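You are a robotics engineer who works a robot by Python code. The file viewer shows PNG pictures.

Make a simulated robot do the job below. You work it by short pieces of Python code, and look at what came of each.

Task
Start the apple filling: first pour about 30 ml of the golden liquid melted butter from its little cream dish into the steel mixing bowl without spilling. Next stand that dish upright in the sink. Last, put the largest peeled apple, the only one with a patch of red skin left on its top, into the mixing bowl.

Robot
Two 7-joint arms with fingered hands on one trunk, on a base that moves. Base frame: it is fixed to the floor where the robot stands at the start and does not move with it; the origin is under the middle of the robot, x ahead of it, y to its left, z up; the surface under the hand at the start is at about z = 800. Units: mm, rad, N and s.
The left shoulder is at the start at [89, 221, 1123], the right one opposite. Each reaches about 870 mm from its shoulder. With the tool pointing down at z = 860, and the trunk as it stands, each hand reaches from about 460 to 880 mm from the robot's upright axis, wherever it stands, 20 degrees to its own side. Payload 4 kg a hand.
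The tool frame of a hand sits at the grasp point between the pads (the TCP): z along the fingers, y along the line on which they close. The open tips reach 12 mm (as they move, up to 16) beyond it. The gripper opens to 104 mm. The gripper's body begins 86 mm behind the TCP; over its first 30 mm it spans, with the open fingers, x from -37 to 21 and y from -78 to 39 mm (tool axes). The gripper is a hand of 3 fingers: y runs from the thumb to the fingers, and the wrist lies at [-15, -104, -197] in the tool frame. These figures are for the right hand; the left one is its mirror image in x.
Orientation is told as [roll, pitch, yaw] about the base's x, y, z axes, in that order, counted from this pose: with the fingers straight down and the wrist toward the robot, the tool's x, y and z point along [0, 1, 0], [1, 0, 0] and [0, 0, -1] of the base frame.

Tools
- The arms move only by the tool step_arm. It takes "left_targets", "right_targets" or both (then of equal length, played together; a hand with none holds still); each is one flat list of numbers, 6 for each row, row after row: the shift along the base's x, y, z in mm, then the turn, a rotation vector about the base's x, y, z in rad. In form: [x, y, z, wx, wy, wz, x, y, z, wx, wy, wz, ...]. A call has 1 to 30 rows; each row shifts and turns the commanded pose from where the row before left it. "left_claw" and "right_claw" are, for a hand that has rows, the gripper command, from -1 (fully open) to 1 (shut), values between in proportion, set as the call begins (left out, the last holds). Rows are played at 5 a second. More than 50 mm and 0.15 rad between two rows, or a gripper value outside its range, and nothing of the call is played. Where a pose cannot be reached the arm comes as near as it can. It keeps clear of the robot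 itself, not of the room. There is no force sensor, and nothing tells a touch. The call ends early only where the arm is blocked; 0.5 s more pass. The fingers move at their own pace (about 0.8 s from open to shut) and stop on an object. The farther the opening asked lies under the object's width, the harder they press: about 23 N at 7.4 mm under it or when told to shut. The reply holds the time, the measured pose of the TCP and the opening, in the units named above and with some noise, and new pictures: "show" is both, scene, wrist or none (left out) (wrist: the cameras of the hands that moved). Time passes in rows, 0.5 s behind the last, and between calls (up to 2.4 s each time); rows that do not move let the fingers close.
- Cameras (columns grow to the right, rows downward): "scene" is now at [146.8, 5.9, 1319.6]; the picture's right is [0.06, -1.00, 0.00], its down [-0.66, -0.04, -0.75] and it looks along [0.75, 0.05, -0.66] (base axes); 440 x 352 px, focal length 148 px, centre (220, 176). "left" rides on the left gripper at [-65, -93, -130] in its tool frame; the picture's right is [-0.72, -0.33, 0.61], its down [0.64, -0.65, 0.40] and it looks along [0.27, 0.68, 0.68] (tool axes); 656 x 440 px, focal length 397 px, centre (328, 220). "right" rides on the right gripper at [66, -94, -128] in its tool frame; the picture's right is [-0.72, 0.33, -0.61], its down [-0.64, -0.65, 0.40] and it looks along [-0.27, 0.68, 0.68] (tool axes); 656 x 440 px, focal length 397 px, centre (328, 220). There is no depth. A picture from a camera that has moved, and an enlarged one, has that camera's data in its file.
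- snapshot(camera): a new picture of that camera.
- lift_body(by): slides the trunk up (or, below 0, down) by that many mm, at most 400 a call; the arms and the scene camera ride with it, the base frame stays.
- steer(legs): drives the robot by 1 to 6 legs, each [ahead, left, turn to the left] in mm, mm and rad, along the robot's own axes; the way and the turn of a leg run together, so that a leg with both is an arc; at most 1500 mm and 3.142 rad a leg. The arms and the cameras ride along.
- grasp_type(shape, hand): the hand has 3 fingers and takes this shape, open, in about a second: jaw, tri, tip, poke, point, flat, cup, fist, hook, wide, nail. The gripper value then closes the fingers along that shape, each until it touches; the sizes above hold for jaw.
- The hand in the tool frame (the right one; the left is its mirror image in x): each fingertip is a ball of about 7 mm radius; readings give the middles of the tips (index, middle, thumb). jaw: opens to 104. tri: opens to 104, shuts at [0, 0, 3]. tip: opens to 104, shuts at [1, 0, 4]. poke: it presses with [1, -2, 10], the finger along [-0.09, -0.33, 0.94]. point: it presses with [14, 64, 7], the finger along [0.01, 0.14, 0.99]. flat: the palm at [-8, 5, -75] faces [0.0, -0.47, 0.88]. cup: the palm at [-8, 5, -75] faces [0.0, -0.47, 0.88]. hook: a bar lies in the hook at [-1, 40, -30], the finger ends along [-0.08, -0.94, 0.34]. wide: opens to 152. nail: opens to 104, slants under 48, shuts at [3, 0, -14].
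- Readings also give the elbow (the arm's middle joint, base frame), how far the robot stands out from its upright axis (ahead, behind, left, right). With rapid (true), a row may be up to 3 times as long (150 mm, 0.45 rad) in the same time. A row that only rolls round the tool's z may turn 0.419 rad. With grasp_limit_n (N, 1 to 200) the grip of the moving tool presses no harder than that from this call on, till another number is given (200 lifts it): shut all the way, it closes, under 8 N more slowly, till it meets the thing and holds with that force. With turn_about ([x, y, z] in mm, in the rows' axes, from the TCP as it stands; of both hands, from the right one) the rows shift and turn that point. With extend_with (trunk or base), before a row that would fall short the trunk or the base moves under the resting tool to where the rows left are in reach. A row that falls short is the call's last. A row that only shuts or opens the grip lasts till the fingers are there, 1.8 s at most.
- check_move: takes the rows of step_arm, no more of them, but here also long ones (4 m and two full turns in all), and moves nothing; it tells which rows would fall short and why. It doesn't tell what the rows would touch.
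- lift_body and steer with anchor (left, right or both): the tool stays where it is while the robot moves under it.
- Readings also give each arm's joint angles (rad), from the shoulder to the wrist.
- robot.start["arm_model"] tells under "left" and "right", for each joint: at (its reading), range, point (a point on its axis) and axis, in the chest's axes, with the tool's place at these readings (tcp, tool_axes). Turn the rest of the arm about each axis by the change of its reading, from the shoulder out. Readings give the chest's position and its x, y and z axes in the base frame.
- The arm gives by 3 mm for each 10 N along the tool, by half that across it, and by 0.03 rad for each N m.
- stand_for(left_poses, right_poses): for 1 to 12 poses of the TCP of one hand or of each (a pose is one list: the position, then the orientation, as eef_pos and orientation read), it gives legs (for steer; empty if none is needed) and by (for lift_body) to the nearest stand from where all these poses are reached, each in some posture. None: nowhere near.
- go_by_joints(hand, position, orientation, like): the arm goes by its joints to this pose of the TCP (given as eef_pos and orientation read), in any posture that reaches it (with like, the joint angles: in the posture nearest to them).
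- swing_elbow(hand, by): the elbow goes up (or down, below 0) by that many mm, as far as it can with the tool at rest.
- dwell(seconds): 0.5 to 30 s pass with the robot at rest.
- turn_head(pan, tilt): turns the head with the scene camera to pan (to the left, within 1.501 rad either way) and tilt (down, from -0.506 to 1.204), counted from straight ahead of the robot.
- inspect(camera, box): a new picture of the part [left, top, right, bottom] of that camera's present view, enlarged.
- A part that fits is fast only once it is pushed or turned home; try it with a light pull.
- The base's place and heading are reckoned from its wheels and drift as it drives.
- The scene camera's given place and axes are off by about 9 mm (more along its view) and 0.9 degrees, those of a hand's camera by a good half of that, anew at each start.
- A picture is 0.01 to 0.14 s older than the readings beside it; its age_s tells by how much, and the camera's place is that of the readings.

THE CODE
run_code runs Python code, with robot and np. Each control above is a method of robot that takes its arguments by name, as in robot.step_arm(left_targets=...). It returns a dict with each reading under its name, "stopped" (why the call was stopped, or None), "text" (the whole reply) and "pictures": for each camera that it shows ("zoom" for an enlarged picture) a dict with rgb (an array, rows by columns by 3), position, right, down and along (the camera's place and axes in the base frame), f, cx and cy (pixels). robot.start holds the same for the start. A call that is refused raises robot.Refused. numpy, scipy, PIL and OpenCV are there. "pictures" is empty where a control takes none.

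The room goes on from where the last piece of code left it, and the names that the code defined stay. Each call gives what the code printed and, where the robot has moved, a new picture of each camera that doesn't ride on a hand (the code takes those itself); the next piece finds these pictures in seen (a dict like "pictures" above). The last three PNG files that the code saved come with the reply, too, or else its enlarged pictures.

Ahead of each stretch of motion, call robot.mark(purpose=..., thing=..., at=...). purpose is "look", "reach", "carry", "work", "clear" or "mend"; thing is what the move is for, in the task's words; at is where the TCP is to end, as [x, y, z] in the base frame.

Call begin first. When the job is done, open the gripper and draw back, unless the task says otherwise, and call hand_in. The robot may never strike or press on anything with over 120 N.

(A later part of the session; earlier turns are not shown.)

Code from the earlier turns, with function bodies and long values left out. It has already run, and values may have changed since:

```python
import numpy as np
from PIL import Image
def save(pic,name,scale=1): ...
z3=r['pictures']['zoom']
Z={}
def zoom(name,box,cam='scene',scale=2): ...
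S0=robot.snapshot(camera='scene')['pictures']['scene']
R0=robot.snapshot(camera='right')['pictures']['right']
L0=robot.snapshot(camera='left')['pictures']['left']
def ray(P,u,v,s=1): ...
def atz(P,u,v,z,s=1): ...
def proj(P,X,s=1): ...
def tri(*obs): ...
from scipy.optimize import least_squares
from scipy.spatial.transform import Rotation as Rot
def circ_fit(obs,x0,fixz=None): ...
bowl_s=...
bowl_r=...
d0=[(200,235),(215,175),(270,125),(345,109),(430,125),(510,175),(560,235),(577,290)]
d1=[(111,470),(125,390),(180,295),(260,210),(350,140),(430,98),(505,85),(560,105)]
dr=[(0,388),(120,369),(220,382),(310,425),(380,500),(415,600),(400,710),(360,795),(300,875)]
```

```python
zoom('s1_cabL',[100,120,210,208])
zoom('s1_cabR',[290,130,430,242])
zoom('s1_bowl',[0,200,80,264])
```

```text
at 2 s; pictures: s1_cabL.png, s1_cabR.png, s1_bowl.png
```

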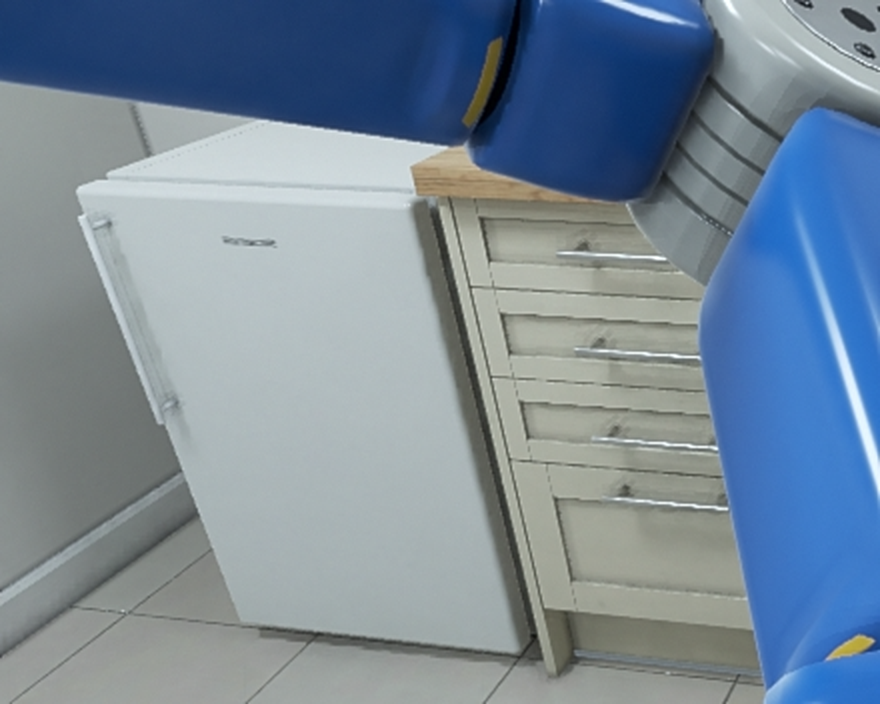

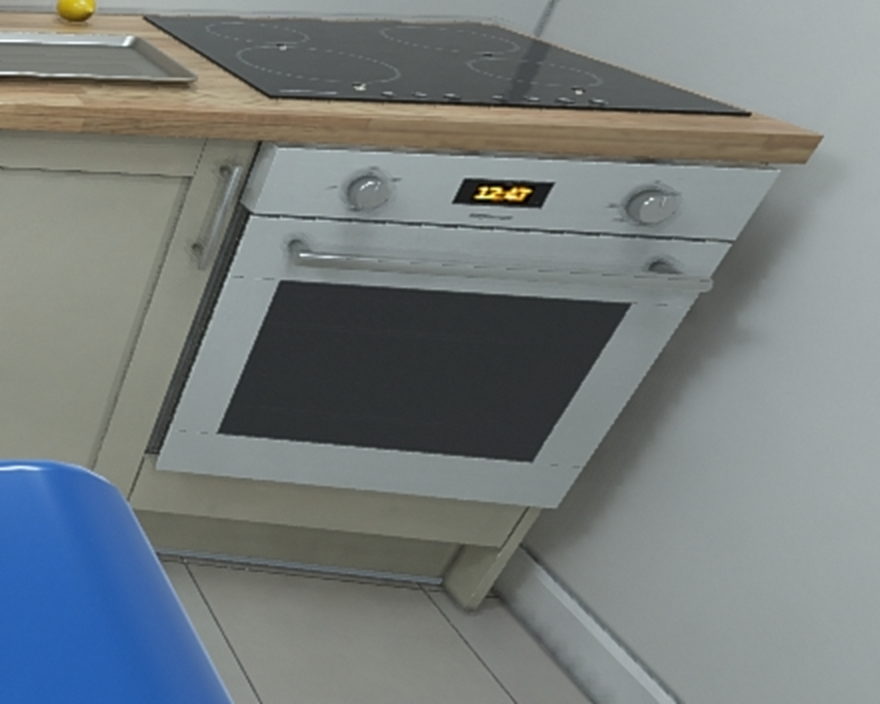

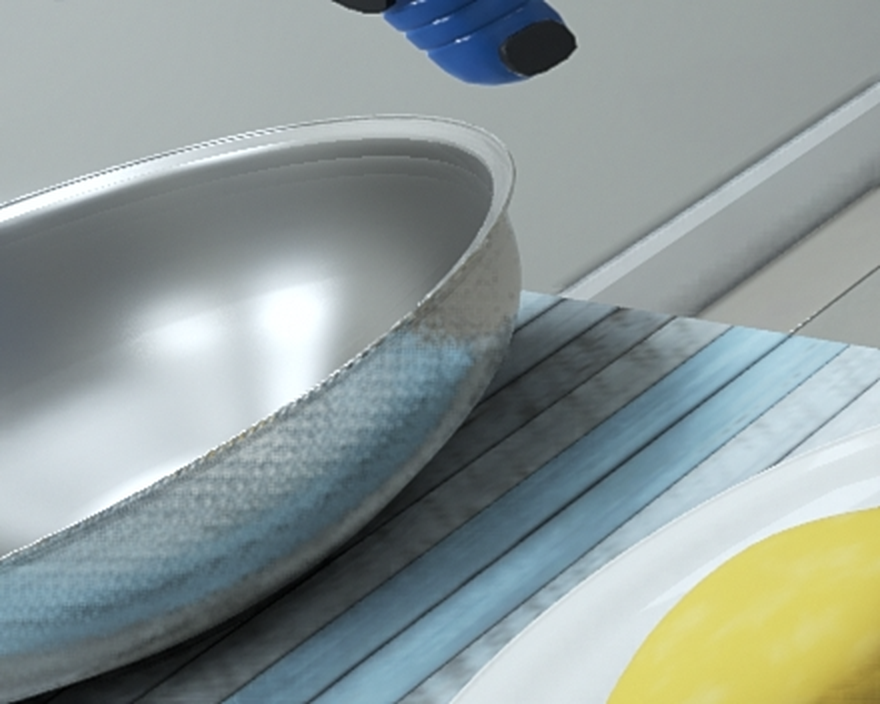

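```python
r_s1=robot.snapshot(camera='scene')
robot.mark(purpose='look',thing='cream dish with melted butter',at=[537,-230,1152])
r=robot.turn_head(pan=-0.25,tilt=0.72)
S2=r['pictures']['scene']; r_s2=r; save(S2,'s2.png',3)
print(r['text']); print({k:v for k,v in S2.items() if k!='rgb'})
```

```text
time_s: 3.6
left_eef_pos: [541.4, 287.3, 1185.4]
left_orientation: [0.0, 0.002, -0.001]
left_finger_gap: 103.7
left_shape: jaw
left_fingertips: [[-5.4, 57.7, 3.5], [10.9, 59.2, 4.2], [0.1, -59.1, 2.5]]
left_joint angles: [1.203, 1.208, -0.274, 1.824, 1.3, -1.911, 0.681]
left_elbow: [289.2, 470.7, 1151.7]
right_eef_pos: [537.7, -229.8, 1151.7]
right_orientation: [0.002, 0.001, 0.0]
right_finger_gap: 103.5
right_shape: jaw
right_fingertips: [[6.5, 57.9, 3.0], [-10.6, 59.0, 4.3], [-0.1, -59.6, 2.0]]
right_joint angles: [1.614, 1.447, -0.976, 1.962, 1.525, -1.515, 0.918]
right_elbow: [241.8, -477.2, 1237.5]
trunk travel left (down, up): [-525.0, 415.0]
robot x, y, heading: [-0.9, -0.3, 0.001]
stands out: [617.0, 305.0, 551.0, 548.0]
chest position: [3.9, 0.4, 1108.6]
chest axes: [[1.0, 0.0, -0.0024], [0.0, 1.0, -0.0001], [0.0024, 0.0001, 1.0]]
head pan, tilt: [-0.25, 0.721]
{'position': array([ 144.1,  -23.1, 1319.7]), 'right': array([-0.247, -0.969,  0.001]), 'down': array([-0.641,  0.163, -0.75 ]), 'along': array([ 0.726, -0.186, -0.662]), 'f': 147.6, 'cx': 220.0, 'cy': 176.0, 'age_s': 0.095}
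at 4 s; pictures: scene, s2.png
```

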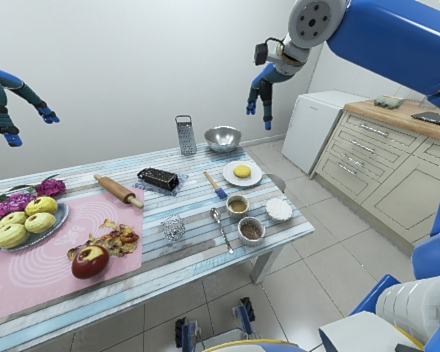

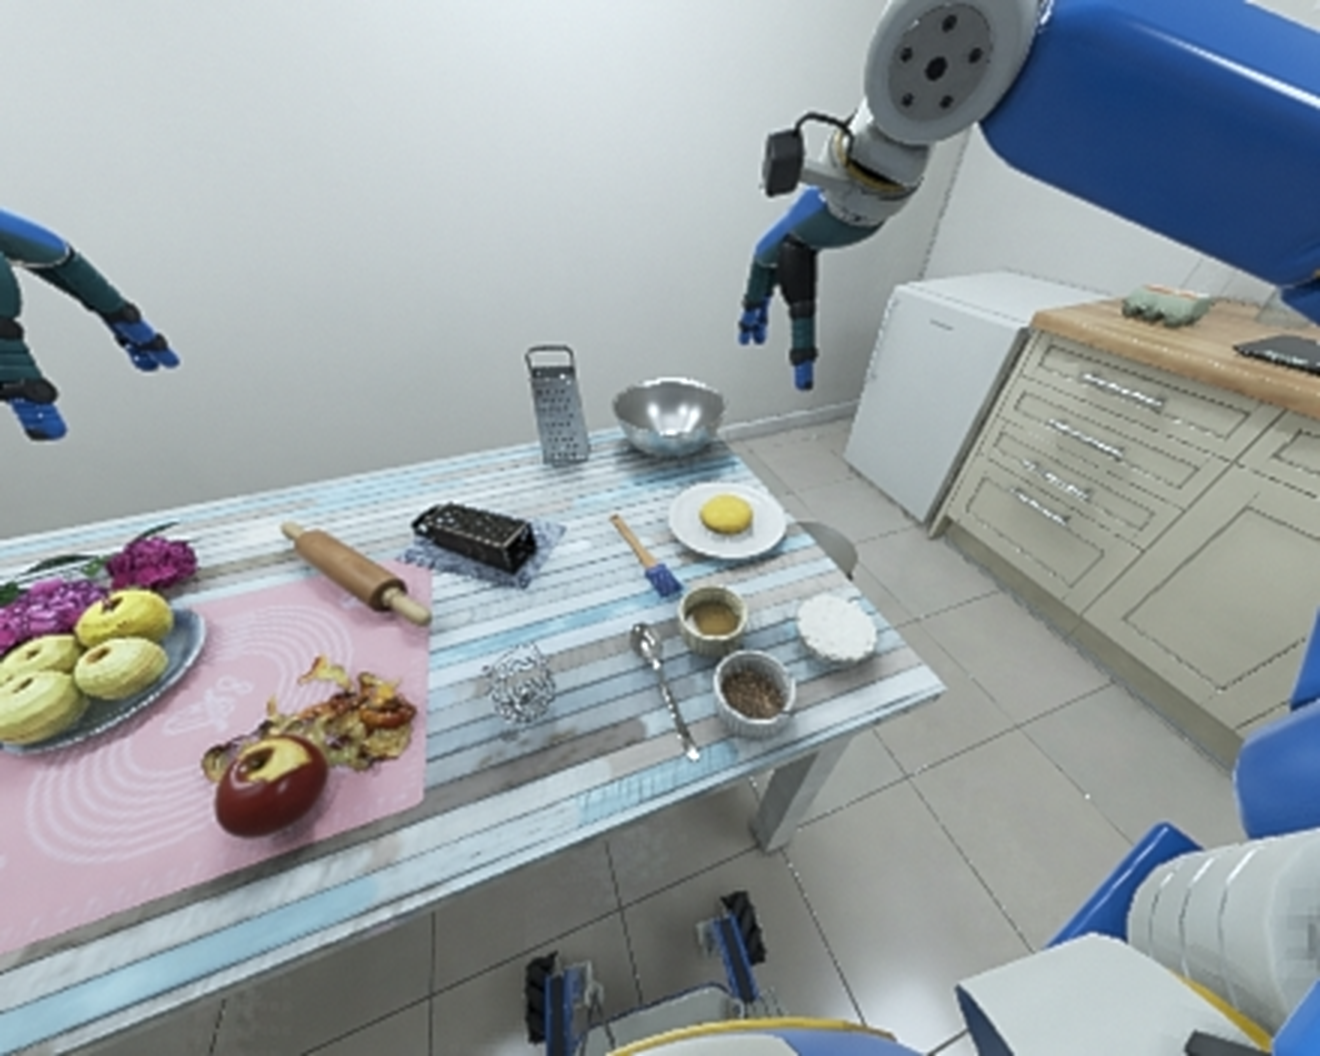

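```python
zoom('s2_rt',[235,95,285,135])
zoom('s2_lt',[0,95,70,151])
zoom('s2_dish',[210,183,265,227])
```

```text
at 4 s; pictures: s2_rt.png, s2_lt.png, s2_dish.png
```

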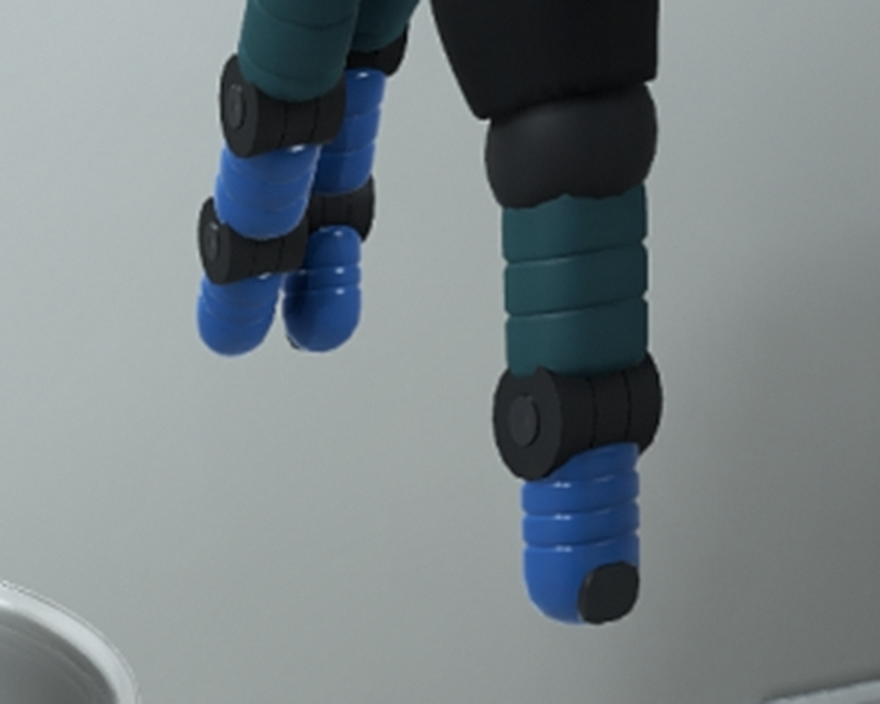

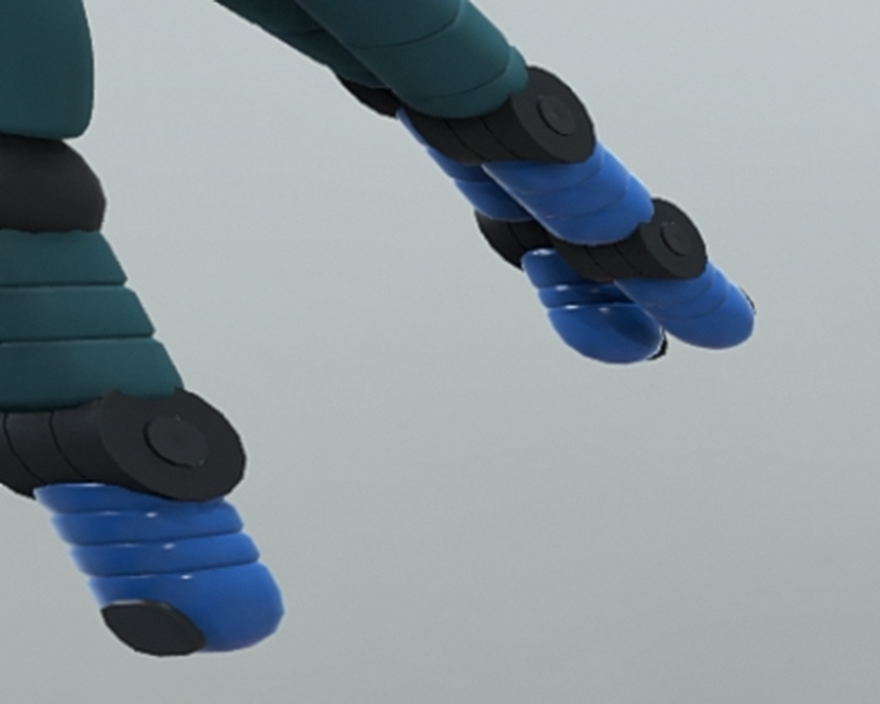

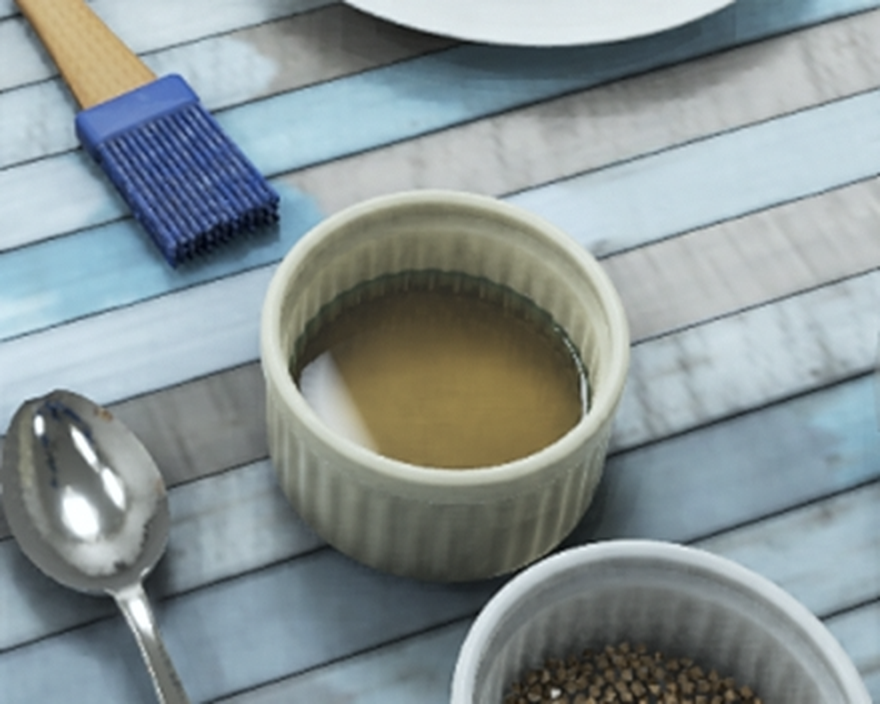

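```python
zoom('s2_bowl',[170,108,250,172])
zoom('s2_mid',[130,150,230,230])
zoom('s2_corner',[225,190,345,286])
```

```text
at 4 s; pictures: s2_bowl.png, s2_mid.png, s2_corner.png
```

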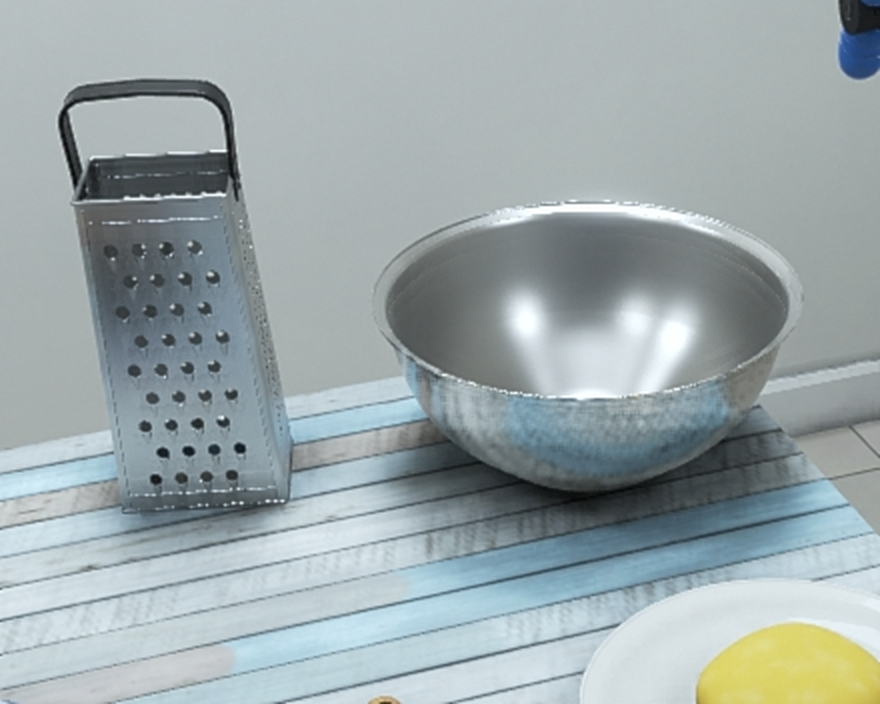

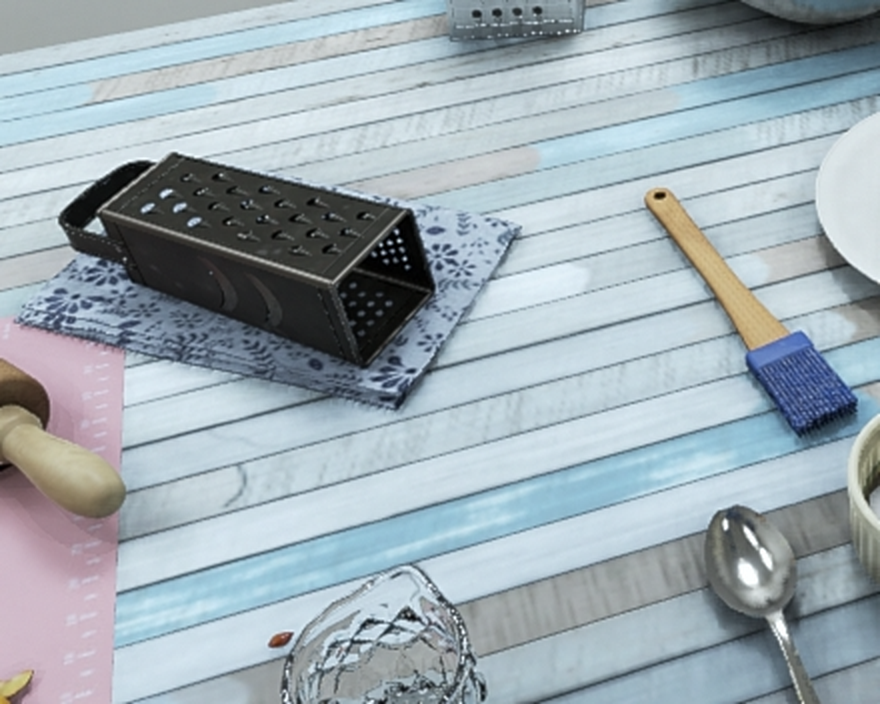

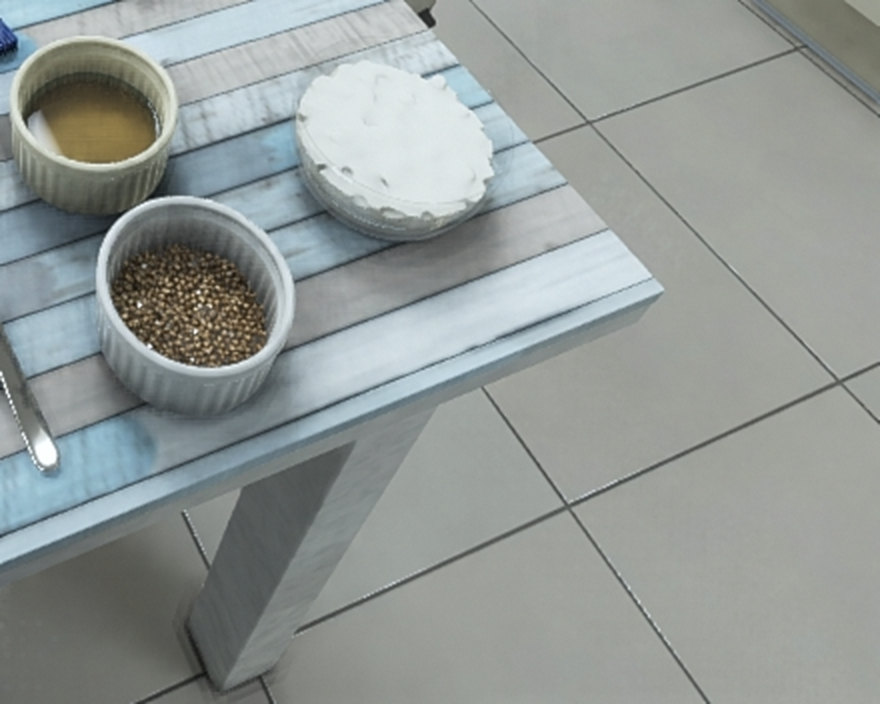

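```python
R_REF=np.array([[0,1,0],[1,0,0],[0,0,-1]],float).T
def Rtool(o): return Rot.from_euler('xyz',o).as_matrix()@R_REF
def tips(r,h):
    return np.array(r[h+'_eef_pos'])+np.array(r[h+'_fingertips'])@Rtool(r[h+'_orientation']).T
CAL={'scene':np.zeros(6),'right':np.zeros(6),'left':np.zeros(6)}
def corr(P,cam,cal=None):
    c=(cal or CAL)[cam]
    M=np.array([P['right'],P['down'],P['along']],float).T
    U,_,Vt=np.linalg.svd(M); M=U@Vt
    M2=M@Rot.from_rotvec(c[3:]).as_matrix()
    Q=dict(P); Q['position']=np.array(P['position'])+M@c[:3]; Q['right'],Q['down'],Q['along']=M2.T
    return Q
tr=tips(r_s2,'right'); tl=tips(r_s2,'left')
known=[('scene',Z['s2_rt'],233,320,2,tr[0]),('scene',Z['s2_rt'],322,315,2,tr[1]),('scene',Z['s2_rt'],578,573,2,tr[2]),
('scene',Z['s2_lt'],712,313,2,tl[0]),('scene',Z['s2_lt'],610,327,2,tl[1]),('scene',Z['s2_lt'],195,598,2,tl[2]),
('scene',Z['s1_tips'],85,533,2,tr[0]),('scene',Z['s1_tips'],252,470,2,tr[1]),('scene',Z['s1_tips'],668,637,2,tr[2]),
('scene',z3,1122,203,3,tr[0]),('scene',z3,1190,203,3,tr[1]),
('right',Z['r_tips'],406,434,2,tr[0]),('right',Z['r_tips'],628,642,2,tr[1]),
('left',Z['l_tips'],888,413,2,tl[0]),('left',Z['l_tips'],670,619,2,tl[1])]
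# name: (height above table or None, obs)
common={
'brush':(None,[('scene',z3,401,796,3),('right',R0,188,250,1.5),('scene',Z['s2_mid'],659,196,2)]),
'cloth':(None,[('scene',z3,226,805,3),('right',R0,99,184,1.5),('scene',Z['s2_mid'],521,228,2),('left',L0,957,171,1.5)]),
'gratR':(0,[('scene',z3,338,577,3),('right',Z['r_bowl'],40,208,2),('scene',Z['s2_bowl'],288,501,2),('left',L0,836,38,1.5)]),
'gratL':(0,[('scene',z3,180,560,3),('right',R0,234,62,1.5),('scene',Z['s2_bowl'],122,513,2),('left',L0,755,98,1.5)]),
'smudge':(0,[('right',Z['r_dish'],598,628,2),('scene',Z['s2_dish'],598,247,2),('scene',Z['dish1'],548,42,2)]),
'corner':(0,[('scene',Z['bin1'],728,428,2),('scene',Z['s2_corner'],663,290,2)]),
'tile1':('floor',[('scene',Z['bin1'],705,246,2),('scene',Z['s2_corner'],590,121,2)]),
'gr2':(None,[('scene',Z['s2_mid'],100,213,2),('left',L0,709,303,1.5)]),
'gr3':(None,[('scene',Z['s2_mid'],176,153,2),('left',L0,708,254,1.5)]),
'gr4':(None,[('scene',Z['s2_mid'],412,210,2),('left',L0,928,201,1.5),('scene',z3,109,753,3)]),
}
def bundle(known,common,verbose=True):
    names=list(common)
    x0=[np.zeros(18),[830.]]
    for n in names: x0.append(tri(*[(o[1],o[2],o[3],o[4]) for o in common[n][1]])[0])
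    x0=np.concatenate(x0)
    def perr(cal,cam,P,u,v,s,X):
        Q=corr(P,cam,cal); o,d=ray(Q,u,v,s); w=X-o; e=w-d*(w@d)
        return e
    def res(x,show=False):
        cal={'scene':x[0:6],'right':x[6:12],'left':x[12:18]}
        out=[x[0:3]/6,x[3:6]/0.01,x[6:9]/3.5,x[9:12]/0.006,x[12:15]/3.5,x[15:18]/0.006]
        for cam,P,u,v,s,X in known:
            e=perr(cal,cam,P,u,v,s,X); out.append(e/(1.5 if cam=='scene' else 0.8))
            if show: print('tip',cam,e.round(1))
        for i,n in enumerate(names):
            X=x[19+3*i:22+3*i]; h,obs=common[n]
            es=[perr(cal,*o,X) for o in obs]; out+= [e/1.2 for e in es]
            if h=='floor': out.append([X[2]/3])
            elif h is not None: out.append([(X[2]-x[18]-h)/1.5])
            if show: print(n,X.round(1),[round(float(np.linalg.norm(e)),1) for e in es])
        return np.concatenate(out)
    f=least_squares(res,x0,x_scale='jac',loss='soft_l1')
    if verbose: res(f.x,True)
    C=np.linalg.inv(f.jac.T@f.jac)
    print('table z',f.x[18],np.sqrt(C[18,18]))
    return {'scene':f.x[0:6],'right':f.x[6:12],'left':f.x[12:18]},f.x[18]
CAL,ZT=bundle(known,common)
print(CAL)
```

```text
tip scene [0.2 0.2 0.3]
tip scene [0.4 0.7 0.1]
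tip scene [ 0.1  0.3 -0.2]
tip scene [-0.3  0.9  1.2]
tip scene [ 1.  -0.8  1.3]
tip scene [ 0.9 -0.7  0.7]
tip scene [-0.7 -0.1 -1.7]
tip scene [-0.8  0.  -2.3]
tip scene [-0.8 -0.1 -1.6]
tip scene [0.2 0.1 0.2]
tip scene [ 0.   0.6 -0.8]
tip right [ 0.1 -0.4  0.3]
tip right [0.2 0.3 0. ]
tip left [-0.5  0.8 -0.2]
tip left [ 0.4 -0.4  0.2]
brush [746.5 -80.2 811.9] [0.1, 0.1, 0.1]
cloth [743.9   2.  806.6] [1.2, 1.7, 0.9, 1.0]
gratR [953.1 -57.1 801.3] [1.2, 0.4, 0.5, 0.6]
gratL [965.4  34.5 801.9] [1.3, 0.3, 1.2, 0.4]
smudge [ 532.1 -234.8  802.2] [0.9, 0.7, 0.4]
corner [ 334.7 -420.8  801.5] [0.7, 0.7]
tile1 [  874.4 -1117.1    -0.2] [0.9, 0.9]
gr2 [754.8 217.8 859.9] [2.0, 2.0]
gr3 [802.1 187.1 855.7] [1.0, 1.0]
gr4 [704.6  54.3 865.6] [0.2, 1.0, 0.7]
table z 801.7130447890781 3.9119554956627716
{'scene': array([ 2.899,  0.865, 10.553, -0.006, -0.023,  0.007]), 'right': array([ 8.055, -1.215,  2.629, -0.008,  0.   , -0.013]), 'left': array([-7.166,  1.95 ,  1.428, -0.001, -0.002, -0.002])}
at 4 s; pictures: none, as the robot has not moved
```

```python
cs=lambda P:corr(P,'scene'); cr=lambda P:corr(P,'right'); cl=lambda P:corr(P,'left')
bowl_2=[(372,305),(395,258),(460,220),(570,199),(680,208),(760,240),(803,295),(780,345),(700,382),(590,399),(490,390),(410,357)]
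print('bowl',circ_fit([(cs(Z['bowl0']),bowl_s,2),(cr(Z['r_bowl']),bowl_r,2),(cs(Z['s2_bowl']),bowl_2,2)],[980,-260,900,120]))
d2=[(261,335),(275,275),(320,222),(380,195),(440,189),(510,203),(570,235),(615,290),(630,345)]
print('dish',circ_fit([(cs(Z['dish0']),d0,2),(cr(Z['r_dish']),dr,2),(cs(Z['dish1']),d1,2),(cs(Z['s2_dish']),d2,2)],[480,-180,850,45]))
l0=[(228,235),(260,200),(320,184),(400,197),(470,240),(510,295),(521,340)]
l1=[(205,480),(222,410),(270,330),(340,245),(420,190),(490,162),(540,160)]
l2=[(297,345),(330,305),(380,277),(430,269),(490,280),(545,310),(583,355),(592,395)]
lr=[(0,452),(95,434),(190,446),(270,482),(325,545),(344,630),(330,720),(290,800),(240,850)]
print('liq',circ_fit([(cs(Z['dish0']),l0,2),(cr(Z['r_dish']),lr,2),(cs(Z['dish1']),l1,2),(cs(Z['s2_dish']),l2,2)],[480,-180,830,38]))
sd=[(96,280),(110,232),(165,197),(230,208),(275,245),(295,300)]
print('seeds',circ_fit([(cs(Z['s2_corner']),sd,2)],[400,-190,850,45],848))
for n,(u,v) in {'spoon tip':(55,390),'spoon right':(168,500),'spoon left':(0,480),'spoon neck':(130,595),'brush R':(279,205),'brush L':(175,262),'plate':(560,45)}.items():
    print(n,atz(cs(Z['s2_dish']),u,v,812,2))
for n,(u,v) in {'flourL':(297,120),'flourR':(494,165),'flourfar':(365,62),'flournear':(420,220)}.items():
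    print(n,atz(cs(Z['s2_corner']),u,v,835,2))
for n,(u,v) in {'legFL':(190,630),'legF':(222,692),'legR':(275,668)}.items():
    print(n,atz(cs(Z['s2_corner']),u,v,0,2))
print('edge',atz(cs(Z['s2_corner']),0,562,801,2),atz(cs(S0),0,278,801),atz(cs(S0),367,265,801))
print('wheels',atz(cs(S2),540,955,100,3),atz(cs(S2),740,893,100,3))
print('cab',atz(cs(Z['s1_cabL']),553,676,0,2),atz(cs(Z['s1_cabR']),472,611,0,2))
for z in (880,900,920):
    print(z,'counter',atz(cs(Z['s1_cabL']),412,165,z,2),atz(cs(Z['s1_cabR']),824,136,z,2), 'sink',atz(cs(Z['sink1']),640,505,z,2),atz(cs(Z['sink1']),620,418,z,2),atz(cs(Z['sink1']),215,408,z,2))
```

```text
bowl (array([ 969.59 , -238.219,  899.041,  119.975]), np.float64(1.4308854660391739))
dish (array([ 482.175, -169.829,  849.336,   44.698]), np.float64(0.42814060663172415))
liq (array([ 483.391, -170.578,  824.061,   37.837]), np.float64(0.32549845268597416))
seeds (array([ 373.62 , -181.415,  849.884,   44.752]), np.float64(0.2757177735170727))
spoon tip [515.867 -78.34  812.   ]
spoon right [476.705 -98.676 812.   ]
spoon left [492.67  -59.571 812.   ]
spoon neck [453.366 -83.651 812.   ]
brush R [ 561.177 -150.878  812.   ]
brush L [ 548.884 -118.269  812.   ]
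plate [ 599.627 -247.621  812.   ]
flourL [ 453.027 -274.702  835.   ]
flourR [ 402.295 -358.981  835.   ]
flourfar [ 479.904 -329.44   835.   ]
flournear [ 383.159 -305.496  835.   ]
legFL [ 422.112 -307.857    0.   ]
legF [ 365.246 -318.323    0.   ]
legR [ 371.054 -378.136    0.   ]
edge [298.152 -69.065 801.   ] [230.316 682.712 801.   ] [ 340.818 -421.69   801.   ]
wheels [300.556 205.095 100.   ] [ 296.656 -214.4    100.   ]
cab [ 1231.985 -1444.652     0.   ] [-1140.163 -1691.142     0.   ]
880 counter [ 1314.145 -1495.685   880.   ] [-1226.576 -1749.427   880.   ] sink [   83.243 -1777.183   880.   ] [  119.831 -2154.122   880.   ] [  606.697 -2099.491   880.   ]
900 counter [ 1259.991 -1434.784   900.   ] [-1169.241 -1677.391   900.   ] sink [   83.103 -1703.929   900.   ] [  118.085 -2064.328   900.   ] [  583.587 -2012.095   900.   ]
920 counter [ 1205.838 -1373.882   920.   ] [-1111.906 -1605.356   920.   ] sink [   82.962 -1630.675   920.   ] [  116.339 -1974.534   920.   ] [  560.477 -1924.698   920.   ]
at 4 s; pictures: none, as the robot has not moved
```

```python
def totool(r,h,X): return (np.array(X)-np.array(r[h+'_eef_pos']))@Rtool(r[h+'_orientation'])
def on_toolx(P,u,v,s,r,h,x):
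    o,d=ray(P,u,v,s); o=totool(r,h,o); d=d@Rtool(r[h+'_orientation']); return o+d*(x-o[0])/d[0]
P=cs(Z['s2_rt'])
for n,(u,v,x) in {'thumbIP':(578,415,0),'thumbMCP':(570,150,0),'thumbtip':(578,573,0),'idxDIP':(253,240,8),'idxPIP':(283,105,10),'idxtip':(233,320,6.5)}.items():
    print(n,on_toolx(P,u,v,2,r_s2,'right',x))
for n,a,b in [('thumbIP',(523,420),(443,556))]:
    X,e=tri((cs(Z['s2_rt']),*a,2),(cs(Z['s1_tips']),*b,2)); print(n,totool(r_s2,'right',X),e)
for n,a,b in [('DIPcap',(211,241),(450,265)),('PIPcap',(235,105),(712,105))]:
    X,e=tri((cs(Z['s2_rt']),*a,2),(cr(Z['r_tips']),*b,2)); print(n,totool(r_s2,'right',X),e)
X,e=tri((cs(Z['s2_rt']),523,420,2),(cr(R0),375,612,1.5)); print('thumb cap',totool(r_s2,'right',X),e)
AM=robot.start['arm_model']
def fk(h,q):
    m=AM[h]; T=np.eye(4); pts=[]
    for i in range(7):
        a=np.array(m['axis'][i]); p=np.array(m['point'][i]); pts.append(T[:3,:3]@p+T[:3,3])
        Rm=Rot.from_rotvec(a/np.linalg.norm(a)*(q[i]-m['at'][i])).as_matrix()
        Ti=np.eye(4); Ti[:3,:3]=Rm; Ti[:3,3]=p-Rm@p; T=T@Ti
    return T[:3,:3]@np.array(m['tcp'])+T[:3,3], T[:3,:3]@np.array(m['tool_axes']).T, np.array(pts)
def ik(h,p,Rm,q0,chest=np.array([3.9,0.4,1108.6]),head=0.0,w=0.02):
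    Rc=Rot.from_euler('z',head).as_matrix(); p=Rc.T@(np.array(p)-chest); Rm=Rc.T@Rm
    rg=np.array(AM[h]['range']); mid=rg.mean(1); half=(rg[:,1]-rg[:,0])/2
    def res(q):
        a,b,_=fk(h,q); return np.concatenate([(a-p)/5,Rot.from_matrix(b@Rm.T).as_rotvec()*50,w*(q-q0),0.15*((q-mid)/half)**4])
    f=least_squares(res,np.clip(q0,rg[:,0]+1e-3,rg[:,1]-1e-3),bounds=(rg[:,0],rg[:,1]))
    a,b,pts=fk(h,f.x)
    return f.x,np.linalg.norm(a-p),np.linalg.norm(Rot.from_matrix(b@Rm.T).as_rotvec()),np.min(np.minimum(f.x-rg[:,0],rg[:,1]-f.x)),pts@Rc.T+chest
q0=np.array(r_s2['right_joint angles'])
for yaw in (0.7,1.0,1.3,1.57):
    q,e,ea,mg,pts=ik('right',[482,-170,828],Rtool([0,0,yaw]),q0); print('grasp',yaw,q.round(2),round(e,1),round(ea,3),round(mg,2),pts[3].round())
```

```text
thumbIP [  0.    -52.005 -18.404]
thumbMCP [  0.    -36.545 -49.596]
thumbtip [  0.    -60.363   1.506]
idxDIP [  8.     48.904 -13.097]
idxPIP [ 10.     38.409 -37.317]
idxtip [ 6.5   57.134  3.083]
thumbIP [ 11.299 -56.666 -20.825] [0.3, 0.3]
DIPcap [ 15.217  50.915 -13.058] [0.3, 0.3]
PIPcap [ 17.016  42.518 -36.928] [0.4, 0.4]
thumb cap [ 10.659 -55.441 -20.026] [0.1, 0.1]
grasp 0.7 [ 0.69  1.29 -0.89  2.21  1.06 -0.89  0.43] 0.0 0.0 0.3 [ 224. -507. 1058.]
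grasp 1.0 [ 0.78  1.32 -0.97  2.12  1.4  -0.79 -0.07] 0.0 0.0 0.4 [ 231. -507. 1074.]
grasp 1.3 [ 0.7   1.22 -0.82  1.99  1.64 -0.96 -0.55] 0.0 0.0 0.52 [ 237. -497. 1044.]
grasp 1.57 [ 0.73  1.14 -0.8   1.88  1.78 -1.13 -0.88] 0.0 0.0 0.63 [ 253. -484. 1031.]
at 4 s; pictures: none, as the robot has not moved
```

```python
def chest_of(bx,by,hd,dz=0): return np.array([bx+3.9*np.cos(hd),by+3.9*np.sin(hd),1108.6+dz])
def Rpour(yaw,th):
    R0_=Rtool([0,0,yaw]); ax=np.cross([0,0,1.],R0_[:,0]); return Rot.from_rotvec(ax*th).as_matrix()@R0_
qg=ik('right',[482,-170,840],Rtool([0,0,0.9]),q0)[0]
for (bx,by,hd) in [(110,-20,0.1),(110,-20,0.25)]:
  for yaw in (0,0.3,0.6):
    q=ik('right',[700,-220,960],Rtool([0,0,yaw]),qg,chest_of(bx,by,hd),hd)[0]
    for th in (0,0.5,0.9,1.05):
        q,e,ea,mg,pts=ik('right',[925,-265,955],Rpour(yaw,th),q,chest_of(bx,by,hd),hd)
        print(hd,yaw,th,q.round(2),round(e,1),round(ea,3),round(mg,2),pts[3].round())
def ori(Rm): return Rot.from_matrix(Rm@R_REF.T).as_euler('xyz')
print(robot.stand_for(right_poses=[[925,-265,955,*ori(Rpour(0.2,t))] for t in (0,0.5,0.95)])['text'])
print('bin',tri((cs(Z['bin1']),460,292,2),(cs(Z['s2_corner']),430,15,2)))
```

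```text
0.1 0 0 [ 1.36  0.91 -1.12  0.92  1.27 -1.05  0.44] 0.0 0.0 0.88 [ 513. -369. 1131.]
0.1 0 0.5 [ 1.48  0.78 -1.36  0.93  0.93 -1.21  0.52] 0.0 0.0 0.79 [ 531. -322. 1145.]
0.1 0 0.9 [ 1.5   0.62 -1.48  0.84  0.67 -1.35  0.49] 0.0 0.0 0.65 [ 542. -274. 1131.]
0.1 0 1.05 [ 1.47  0.56 -1.49  0.79  0.54 -1.4   0.45] 0.0 0.0 0.61 [ 543. -256. 1117.]
0.1 0.3 0 [ 1.31  0.87 -0.94  0.8   1.4  -1.06 -0.04] 0.0 0.0 0.76 [ 515. -364. 1115.]
0.1 0.3 0.5 [ 1.37  0.9  -1.2   1.09  0.93 -1.09  0.25] 0.0 0.0 0.92 [ 515. -364. 1129.]
0.1 0.3 0.9 [ 1.39  0.83 -1.34  1.18  0.56 -1.22  0.37] 0.0 0.0 0.79 [ 523. -344. 1123.]
0.1 0.3 1.05 [ 1.37  0.79 -1.37  1.19  0.42 -1.28  0.37] 0.0 0.0 0.73 [ 526. -335. 1113.]
0.1 0.6 0 [ 1.34  0.76 -0.78  0.52  1.51 -1.16 -0.58] 0.0 0.0 0.48 [ 528. -331. 1117.]
0.1 0.6 0.5 [ 1.24  0.94 -0.99  1.14  1.04 -0.98 -0.14] 0.0 0.0 1.02 [ 502. -389. 1106.]
0.1 0.6 0.9 [ 1.21  0.95 -1.1   1.35  0.53 -1.02  0.1 ] 0.0 0.0 0.98 [ 498. -394. 1094.]
0.1 0.6 1.05 [ 1.18  0.93 -1.12  1.39  0.33 -1.06  0.15] 0.0 0.0 0.95 [ 498. -392. 1084.]
0.25 0 0 [ 1.2   1.18 -1.01  1.13  1.24 -1.07  0.51] 0.0 0.0 0.93 [ 520. -390. 1127.]
0.25 0 0.5 [ 1.41  1.07 -1.37  1.16  0.94 -1.25  0.61] 0.0 0.0 0.76 [ 544. -345. 1154.]
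0.25 0 0.9 [ 1.47  0.92 -1.56  1.11  0.72 -1.41  0.6 ] 0.0 0.0 0.6 [ 561. -299. 1150.]
0.25 0 1.05 [ 1.47  0.86 -1.61  1.07  0.63 -1.47  0.57] 0.0 0.0 0.54 [ 566. -282. 1142.]
0.25 0.3 0 [ 1.12  1.13 -0.82  1.03  1.38 -1.08  0.04] 0.0 0.0 0.93 [ 521. -388. 1108.]
0.25 0.3 0.5 [ 1.26  1.16 -1.15  1.28  0.93 -1.11  0.32] 0.0 0.0 0.9 [ 525. -382. 1134.]
0.25 0.3 0.9 [ 1.32  1.1  -1.35  1.37  0.58 -1.25  0.44] 0.0 0.0 0.75 [ 537. -360. 1135.]
0.25 0.3 1.05 [ 1.32  1.06 -1.4   1.38  0.45 -1.32  0.45] 0.0 0.0 0.69 [ 543. -350. 1129.]
0.25 0.6 0 [ 1.13  1.06 -0.72  0.84  1.54 -1.16 -0.43] 0.0 0.0 0.8 [ 532. -370. 1102.]
0.25 0.6 0.5 [ 1.1   1.2  -0.93  1.32  1.05 -0.99 -0.07] 0.0 0.0 1.02 [ 509. -405. 1111.]
0.25 0.6 0.9 [ 1.09  1.2  -1.05  1.51  0.54 -1.04  0.17] 0.0 0.0 0.97 [ 508. -406. 1105.]
0.25 0.6 1.05 [ 1.08  1.19 -1.1   1.55  0.36 -1.09  0.23] 0.0 0.0 0.92 [ 509. -403. 1100.]
legs: [[150.0, -75.0, 0.0], [0.0, 0.0, 0.262]]
by: 0.0
bin (array([ 852.205, -737.62 ,  358.892]), [1.0, 1.0])
at 4 s; pictures: scene
```

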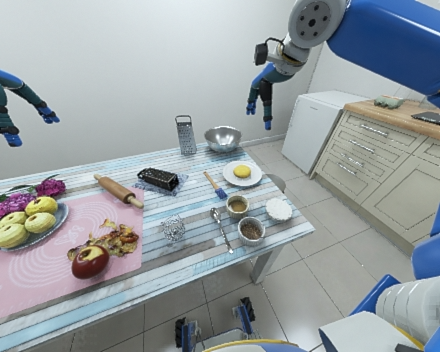

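```python
from scipy.interpolate import CubicSpline, PchipInterpolator
from scipy.spatial.transform import Slerp
ST={'r':r_s2}; CMD={}
def upd(r):
    ST['r']=r; return r
def pose(h): 
    r=ST['r']; return np.array(r[h+'_eef_pos'],float),Rtool(r[h+'_orientation'])
def plan(h,wps,step=35,astep=0.10,n=None,start=None):
    """wps: list of (pos,R); eased rows through them"""
    p0,R0_=start if start is not None else CMD.get(h) or pose(h)
    P=[p0]+[np.array(w[0],float) for w in wps]; Rs=[R0_]+[w[1] for w in wps]
    d=[max(np.linalg.norm(P[i+1]-P[i])/step,Rot.from_matrix(Rs[i+1]@Rs[i].T).magnitude()/astep,1e-3) for i in range(len(wps))]
    s=np.concatenate([[0],np.cumsum(d)]); 
    fp=PchipInterpolator(s,np.array(P)); sl=Slerp(s,Rot.from_matrix(np.array(Rs)))
    if n is None: n=int(np.ceil(s[-1]))+2
    v=np.minimum(1,np.minimum(np.arange(1,n+1),np.arange(n,0,-1))/3.0); t=np.clip(np.cumsum(v)/v.sum()*s[-1],0,s[-1])
    rows=[];pp,Rp=p0,R0_
    for ti in t:
        p=fp(ti); Rm=sl(ti).as_matrix(); rows.append(np.concatenate([p-pp,Rot.from_matrix(Rm@Rp.T).as_rotvec()])); pp,Rp=p,Rm
    return np.array(rows),(pp,Rp)
def brief(r,hs=('right',)):
    print('t',r['time_s'],'stopped',r['stopped'],'base',r['robot x, y, heading'],'chest',r['chest position'])
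    for h in hs: print(h,r[h+'_eef_pos'],r[h+'_orientation'],'gap',r[h+'_finger_gap'],r[h+'_fingertips'],'q',r[h+'_joint angles'],'elbow',r[h+'_elbow'])
def go(h,wps,claw=None,show='none',check=True,**kw):
    extra={k:kw.pop(k) for k in ('grasp_limit_n',) if k in kw}
    rows,end=plan(h,wps,**kw)
    assert len(rows)<=30 and np.linalg.norm(rows[:,:3],axis=1).max()<50 and np.linalg.norm(rows[:,3:],axis=1).max()<0.15,(len(rows),np.linalg.norm(rows[:,:3],axis=1).max())
    a={h+'_targets':[float(x) for x in rows.ravel()]}
    if claw is not None: a[h+'_claw']=claw
    r=upd(robot.step_arm(show=show,**a,**extra))
    if r['stopped']: CMD.pop(h,None); print(r['text'])
    else: CMD[h]=end
    brief(r,(h,)); return r
def chk(h,wps,**kw):
    rows,end=plan(h,wps,**kw); print(len(rows),robot.check_move(**{h+'_targets':[float(x) for x in rows.ravel()]})['text'])
RG=Rtool([0,0,0.9])
chk('right',[([481,-169,905],RG),([481,-169,838],RG)])
robot.mark(purpose='reach',thing='cream dish with melted butter',at=[481,-169,838])
r=upd(robot.grasp_type(shape='wide',hand='right')); brief(r)
r=go('right',[([481,-169,900],RG)],claw=-0.62,show='wrist')
R1=r['pictures']['right']; r_R1=r; save(R1,'r1.png',2)
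```

```text
13 every row is in reach
right fingertips at the last pose, as now bent (base frame): [[511.0, -120.0, 838.0], [525.0, -130.0, 837.0], [442.0, -215.0, 839.0]]
t 4.5 stopped None base [-0.9, -0.3, 0.001] chest [3.9, 0.4, 1108.6]
right [537.7, -229.8, 1151.8] [0.002, 0.001, 0.0] gap 151.0 [[5.8, 81.5, -13.8], [-11.1, 80.6, -11.9], [0.2, -83.2, -13.5]] q [1.614, 1.447, -0.976, 1.962, 1.525, -1.515, 0.918] elbow [241.8, -477.2, 1237.5]
t 7.6 stopped None base [-0.9, -0.3, 0.001] chest [3.8, 0.4, 1108.4]
right [481.6, -169.6, 901.5] [-0.001, 0.003, 0.894] gap 120.1 [[5.7, 68.3, -3.3], [-11.1, 68.9, -1.5], [0.1, -69.1, -2.9]] q [1.07, 1.457, -1.105, 2.213, 1.485, -0.796, 0.147] elbow [229.4, -509.1, 1143.2]
at 8 s; pictures: scene, r1.png
```

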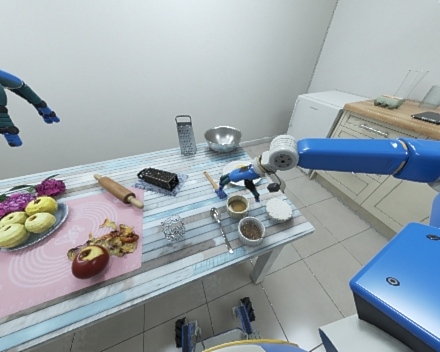

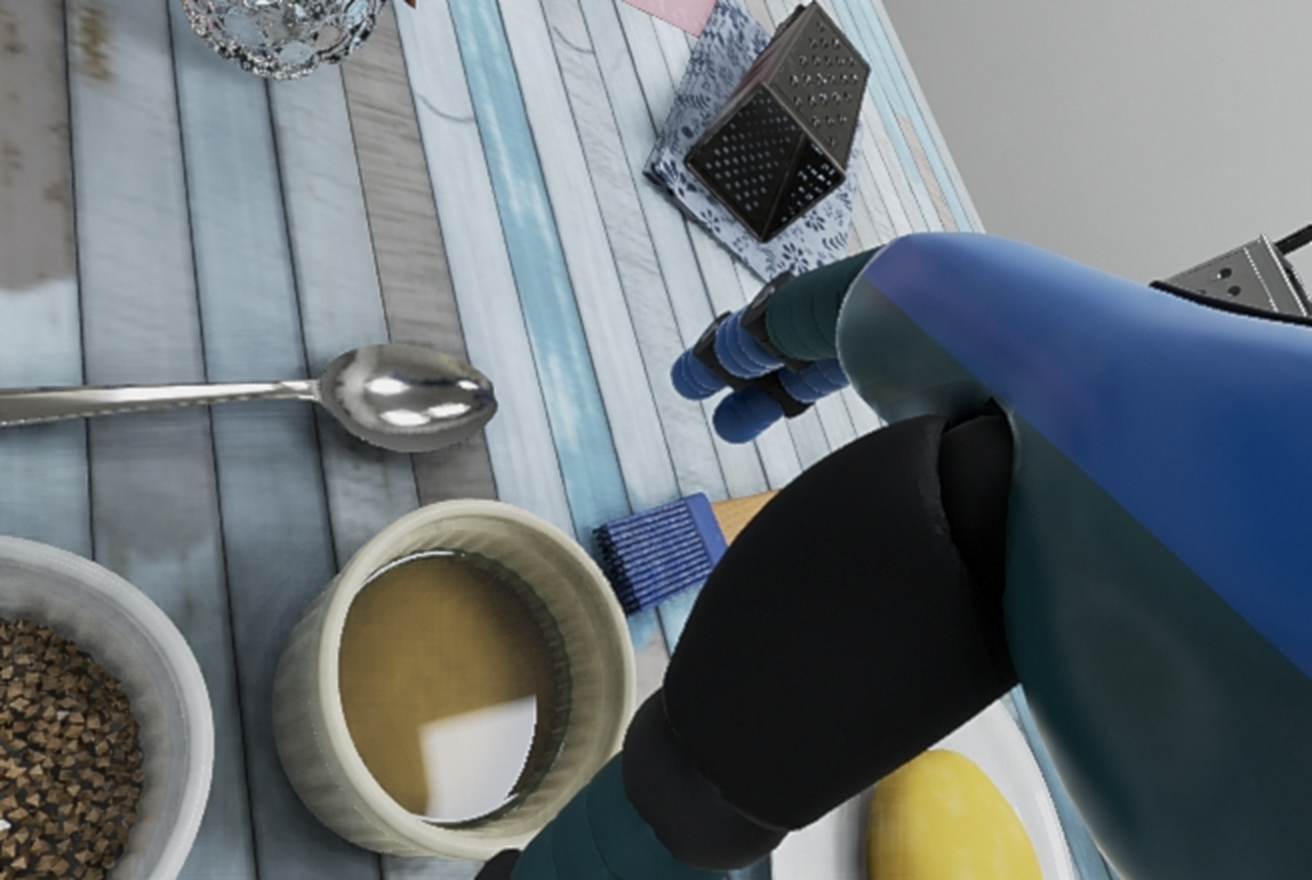

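```python
import cv2
zoom('r1_dish',[95,240,393,440],'right')
def circle3(c,rad,Rm=np.eye(3),n=180):
    a=np.linspace(0,2*np.pi,n); return np.array(c)+np.stack([rad*np.cos(a),rad*np.sin(a),0*a],1)@Rm.T
def overlay(P,curves,name,s=2,dots=True):
    im=cv2.resize(np.ascontiguousarray(P['rgb']).astype(np.uint8),None,fx=s,fy=s,interpolation=cv2.INTER_CUBIC)
    cols=[(255,0,0),(0,255,0),(0,0,255),(255,0,255),(255,255,0),(0,255,255)]
    for i,c in enumerate(curves):
        for u,v in proj(P,c,s):
            if np.isfinite(u) and abs(u)<5000 and abs(v)<5000: cv2.circle(im,(int(round(u-.5)),int(round(v-.5))),1,cols[i%6],-1)
    Image.fromarray(im).save(name)
overlay(cr(Z['r1_dish']),[circle3([482.2,-169.8,849.3],44.7),circle3([482.2,-169.8,824],37.8),circle3([482.2,-169.8,801],41)],'ov.png')
zoom('s3_dish',[210,160,290,224])
```

```text
at 8 s; pictures: r1_dish.png, ov.png, s3_dish.png
```

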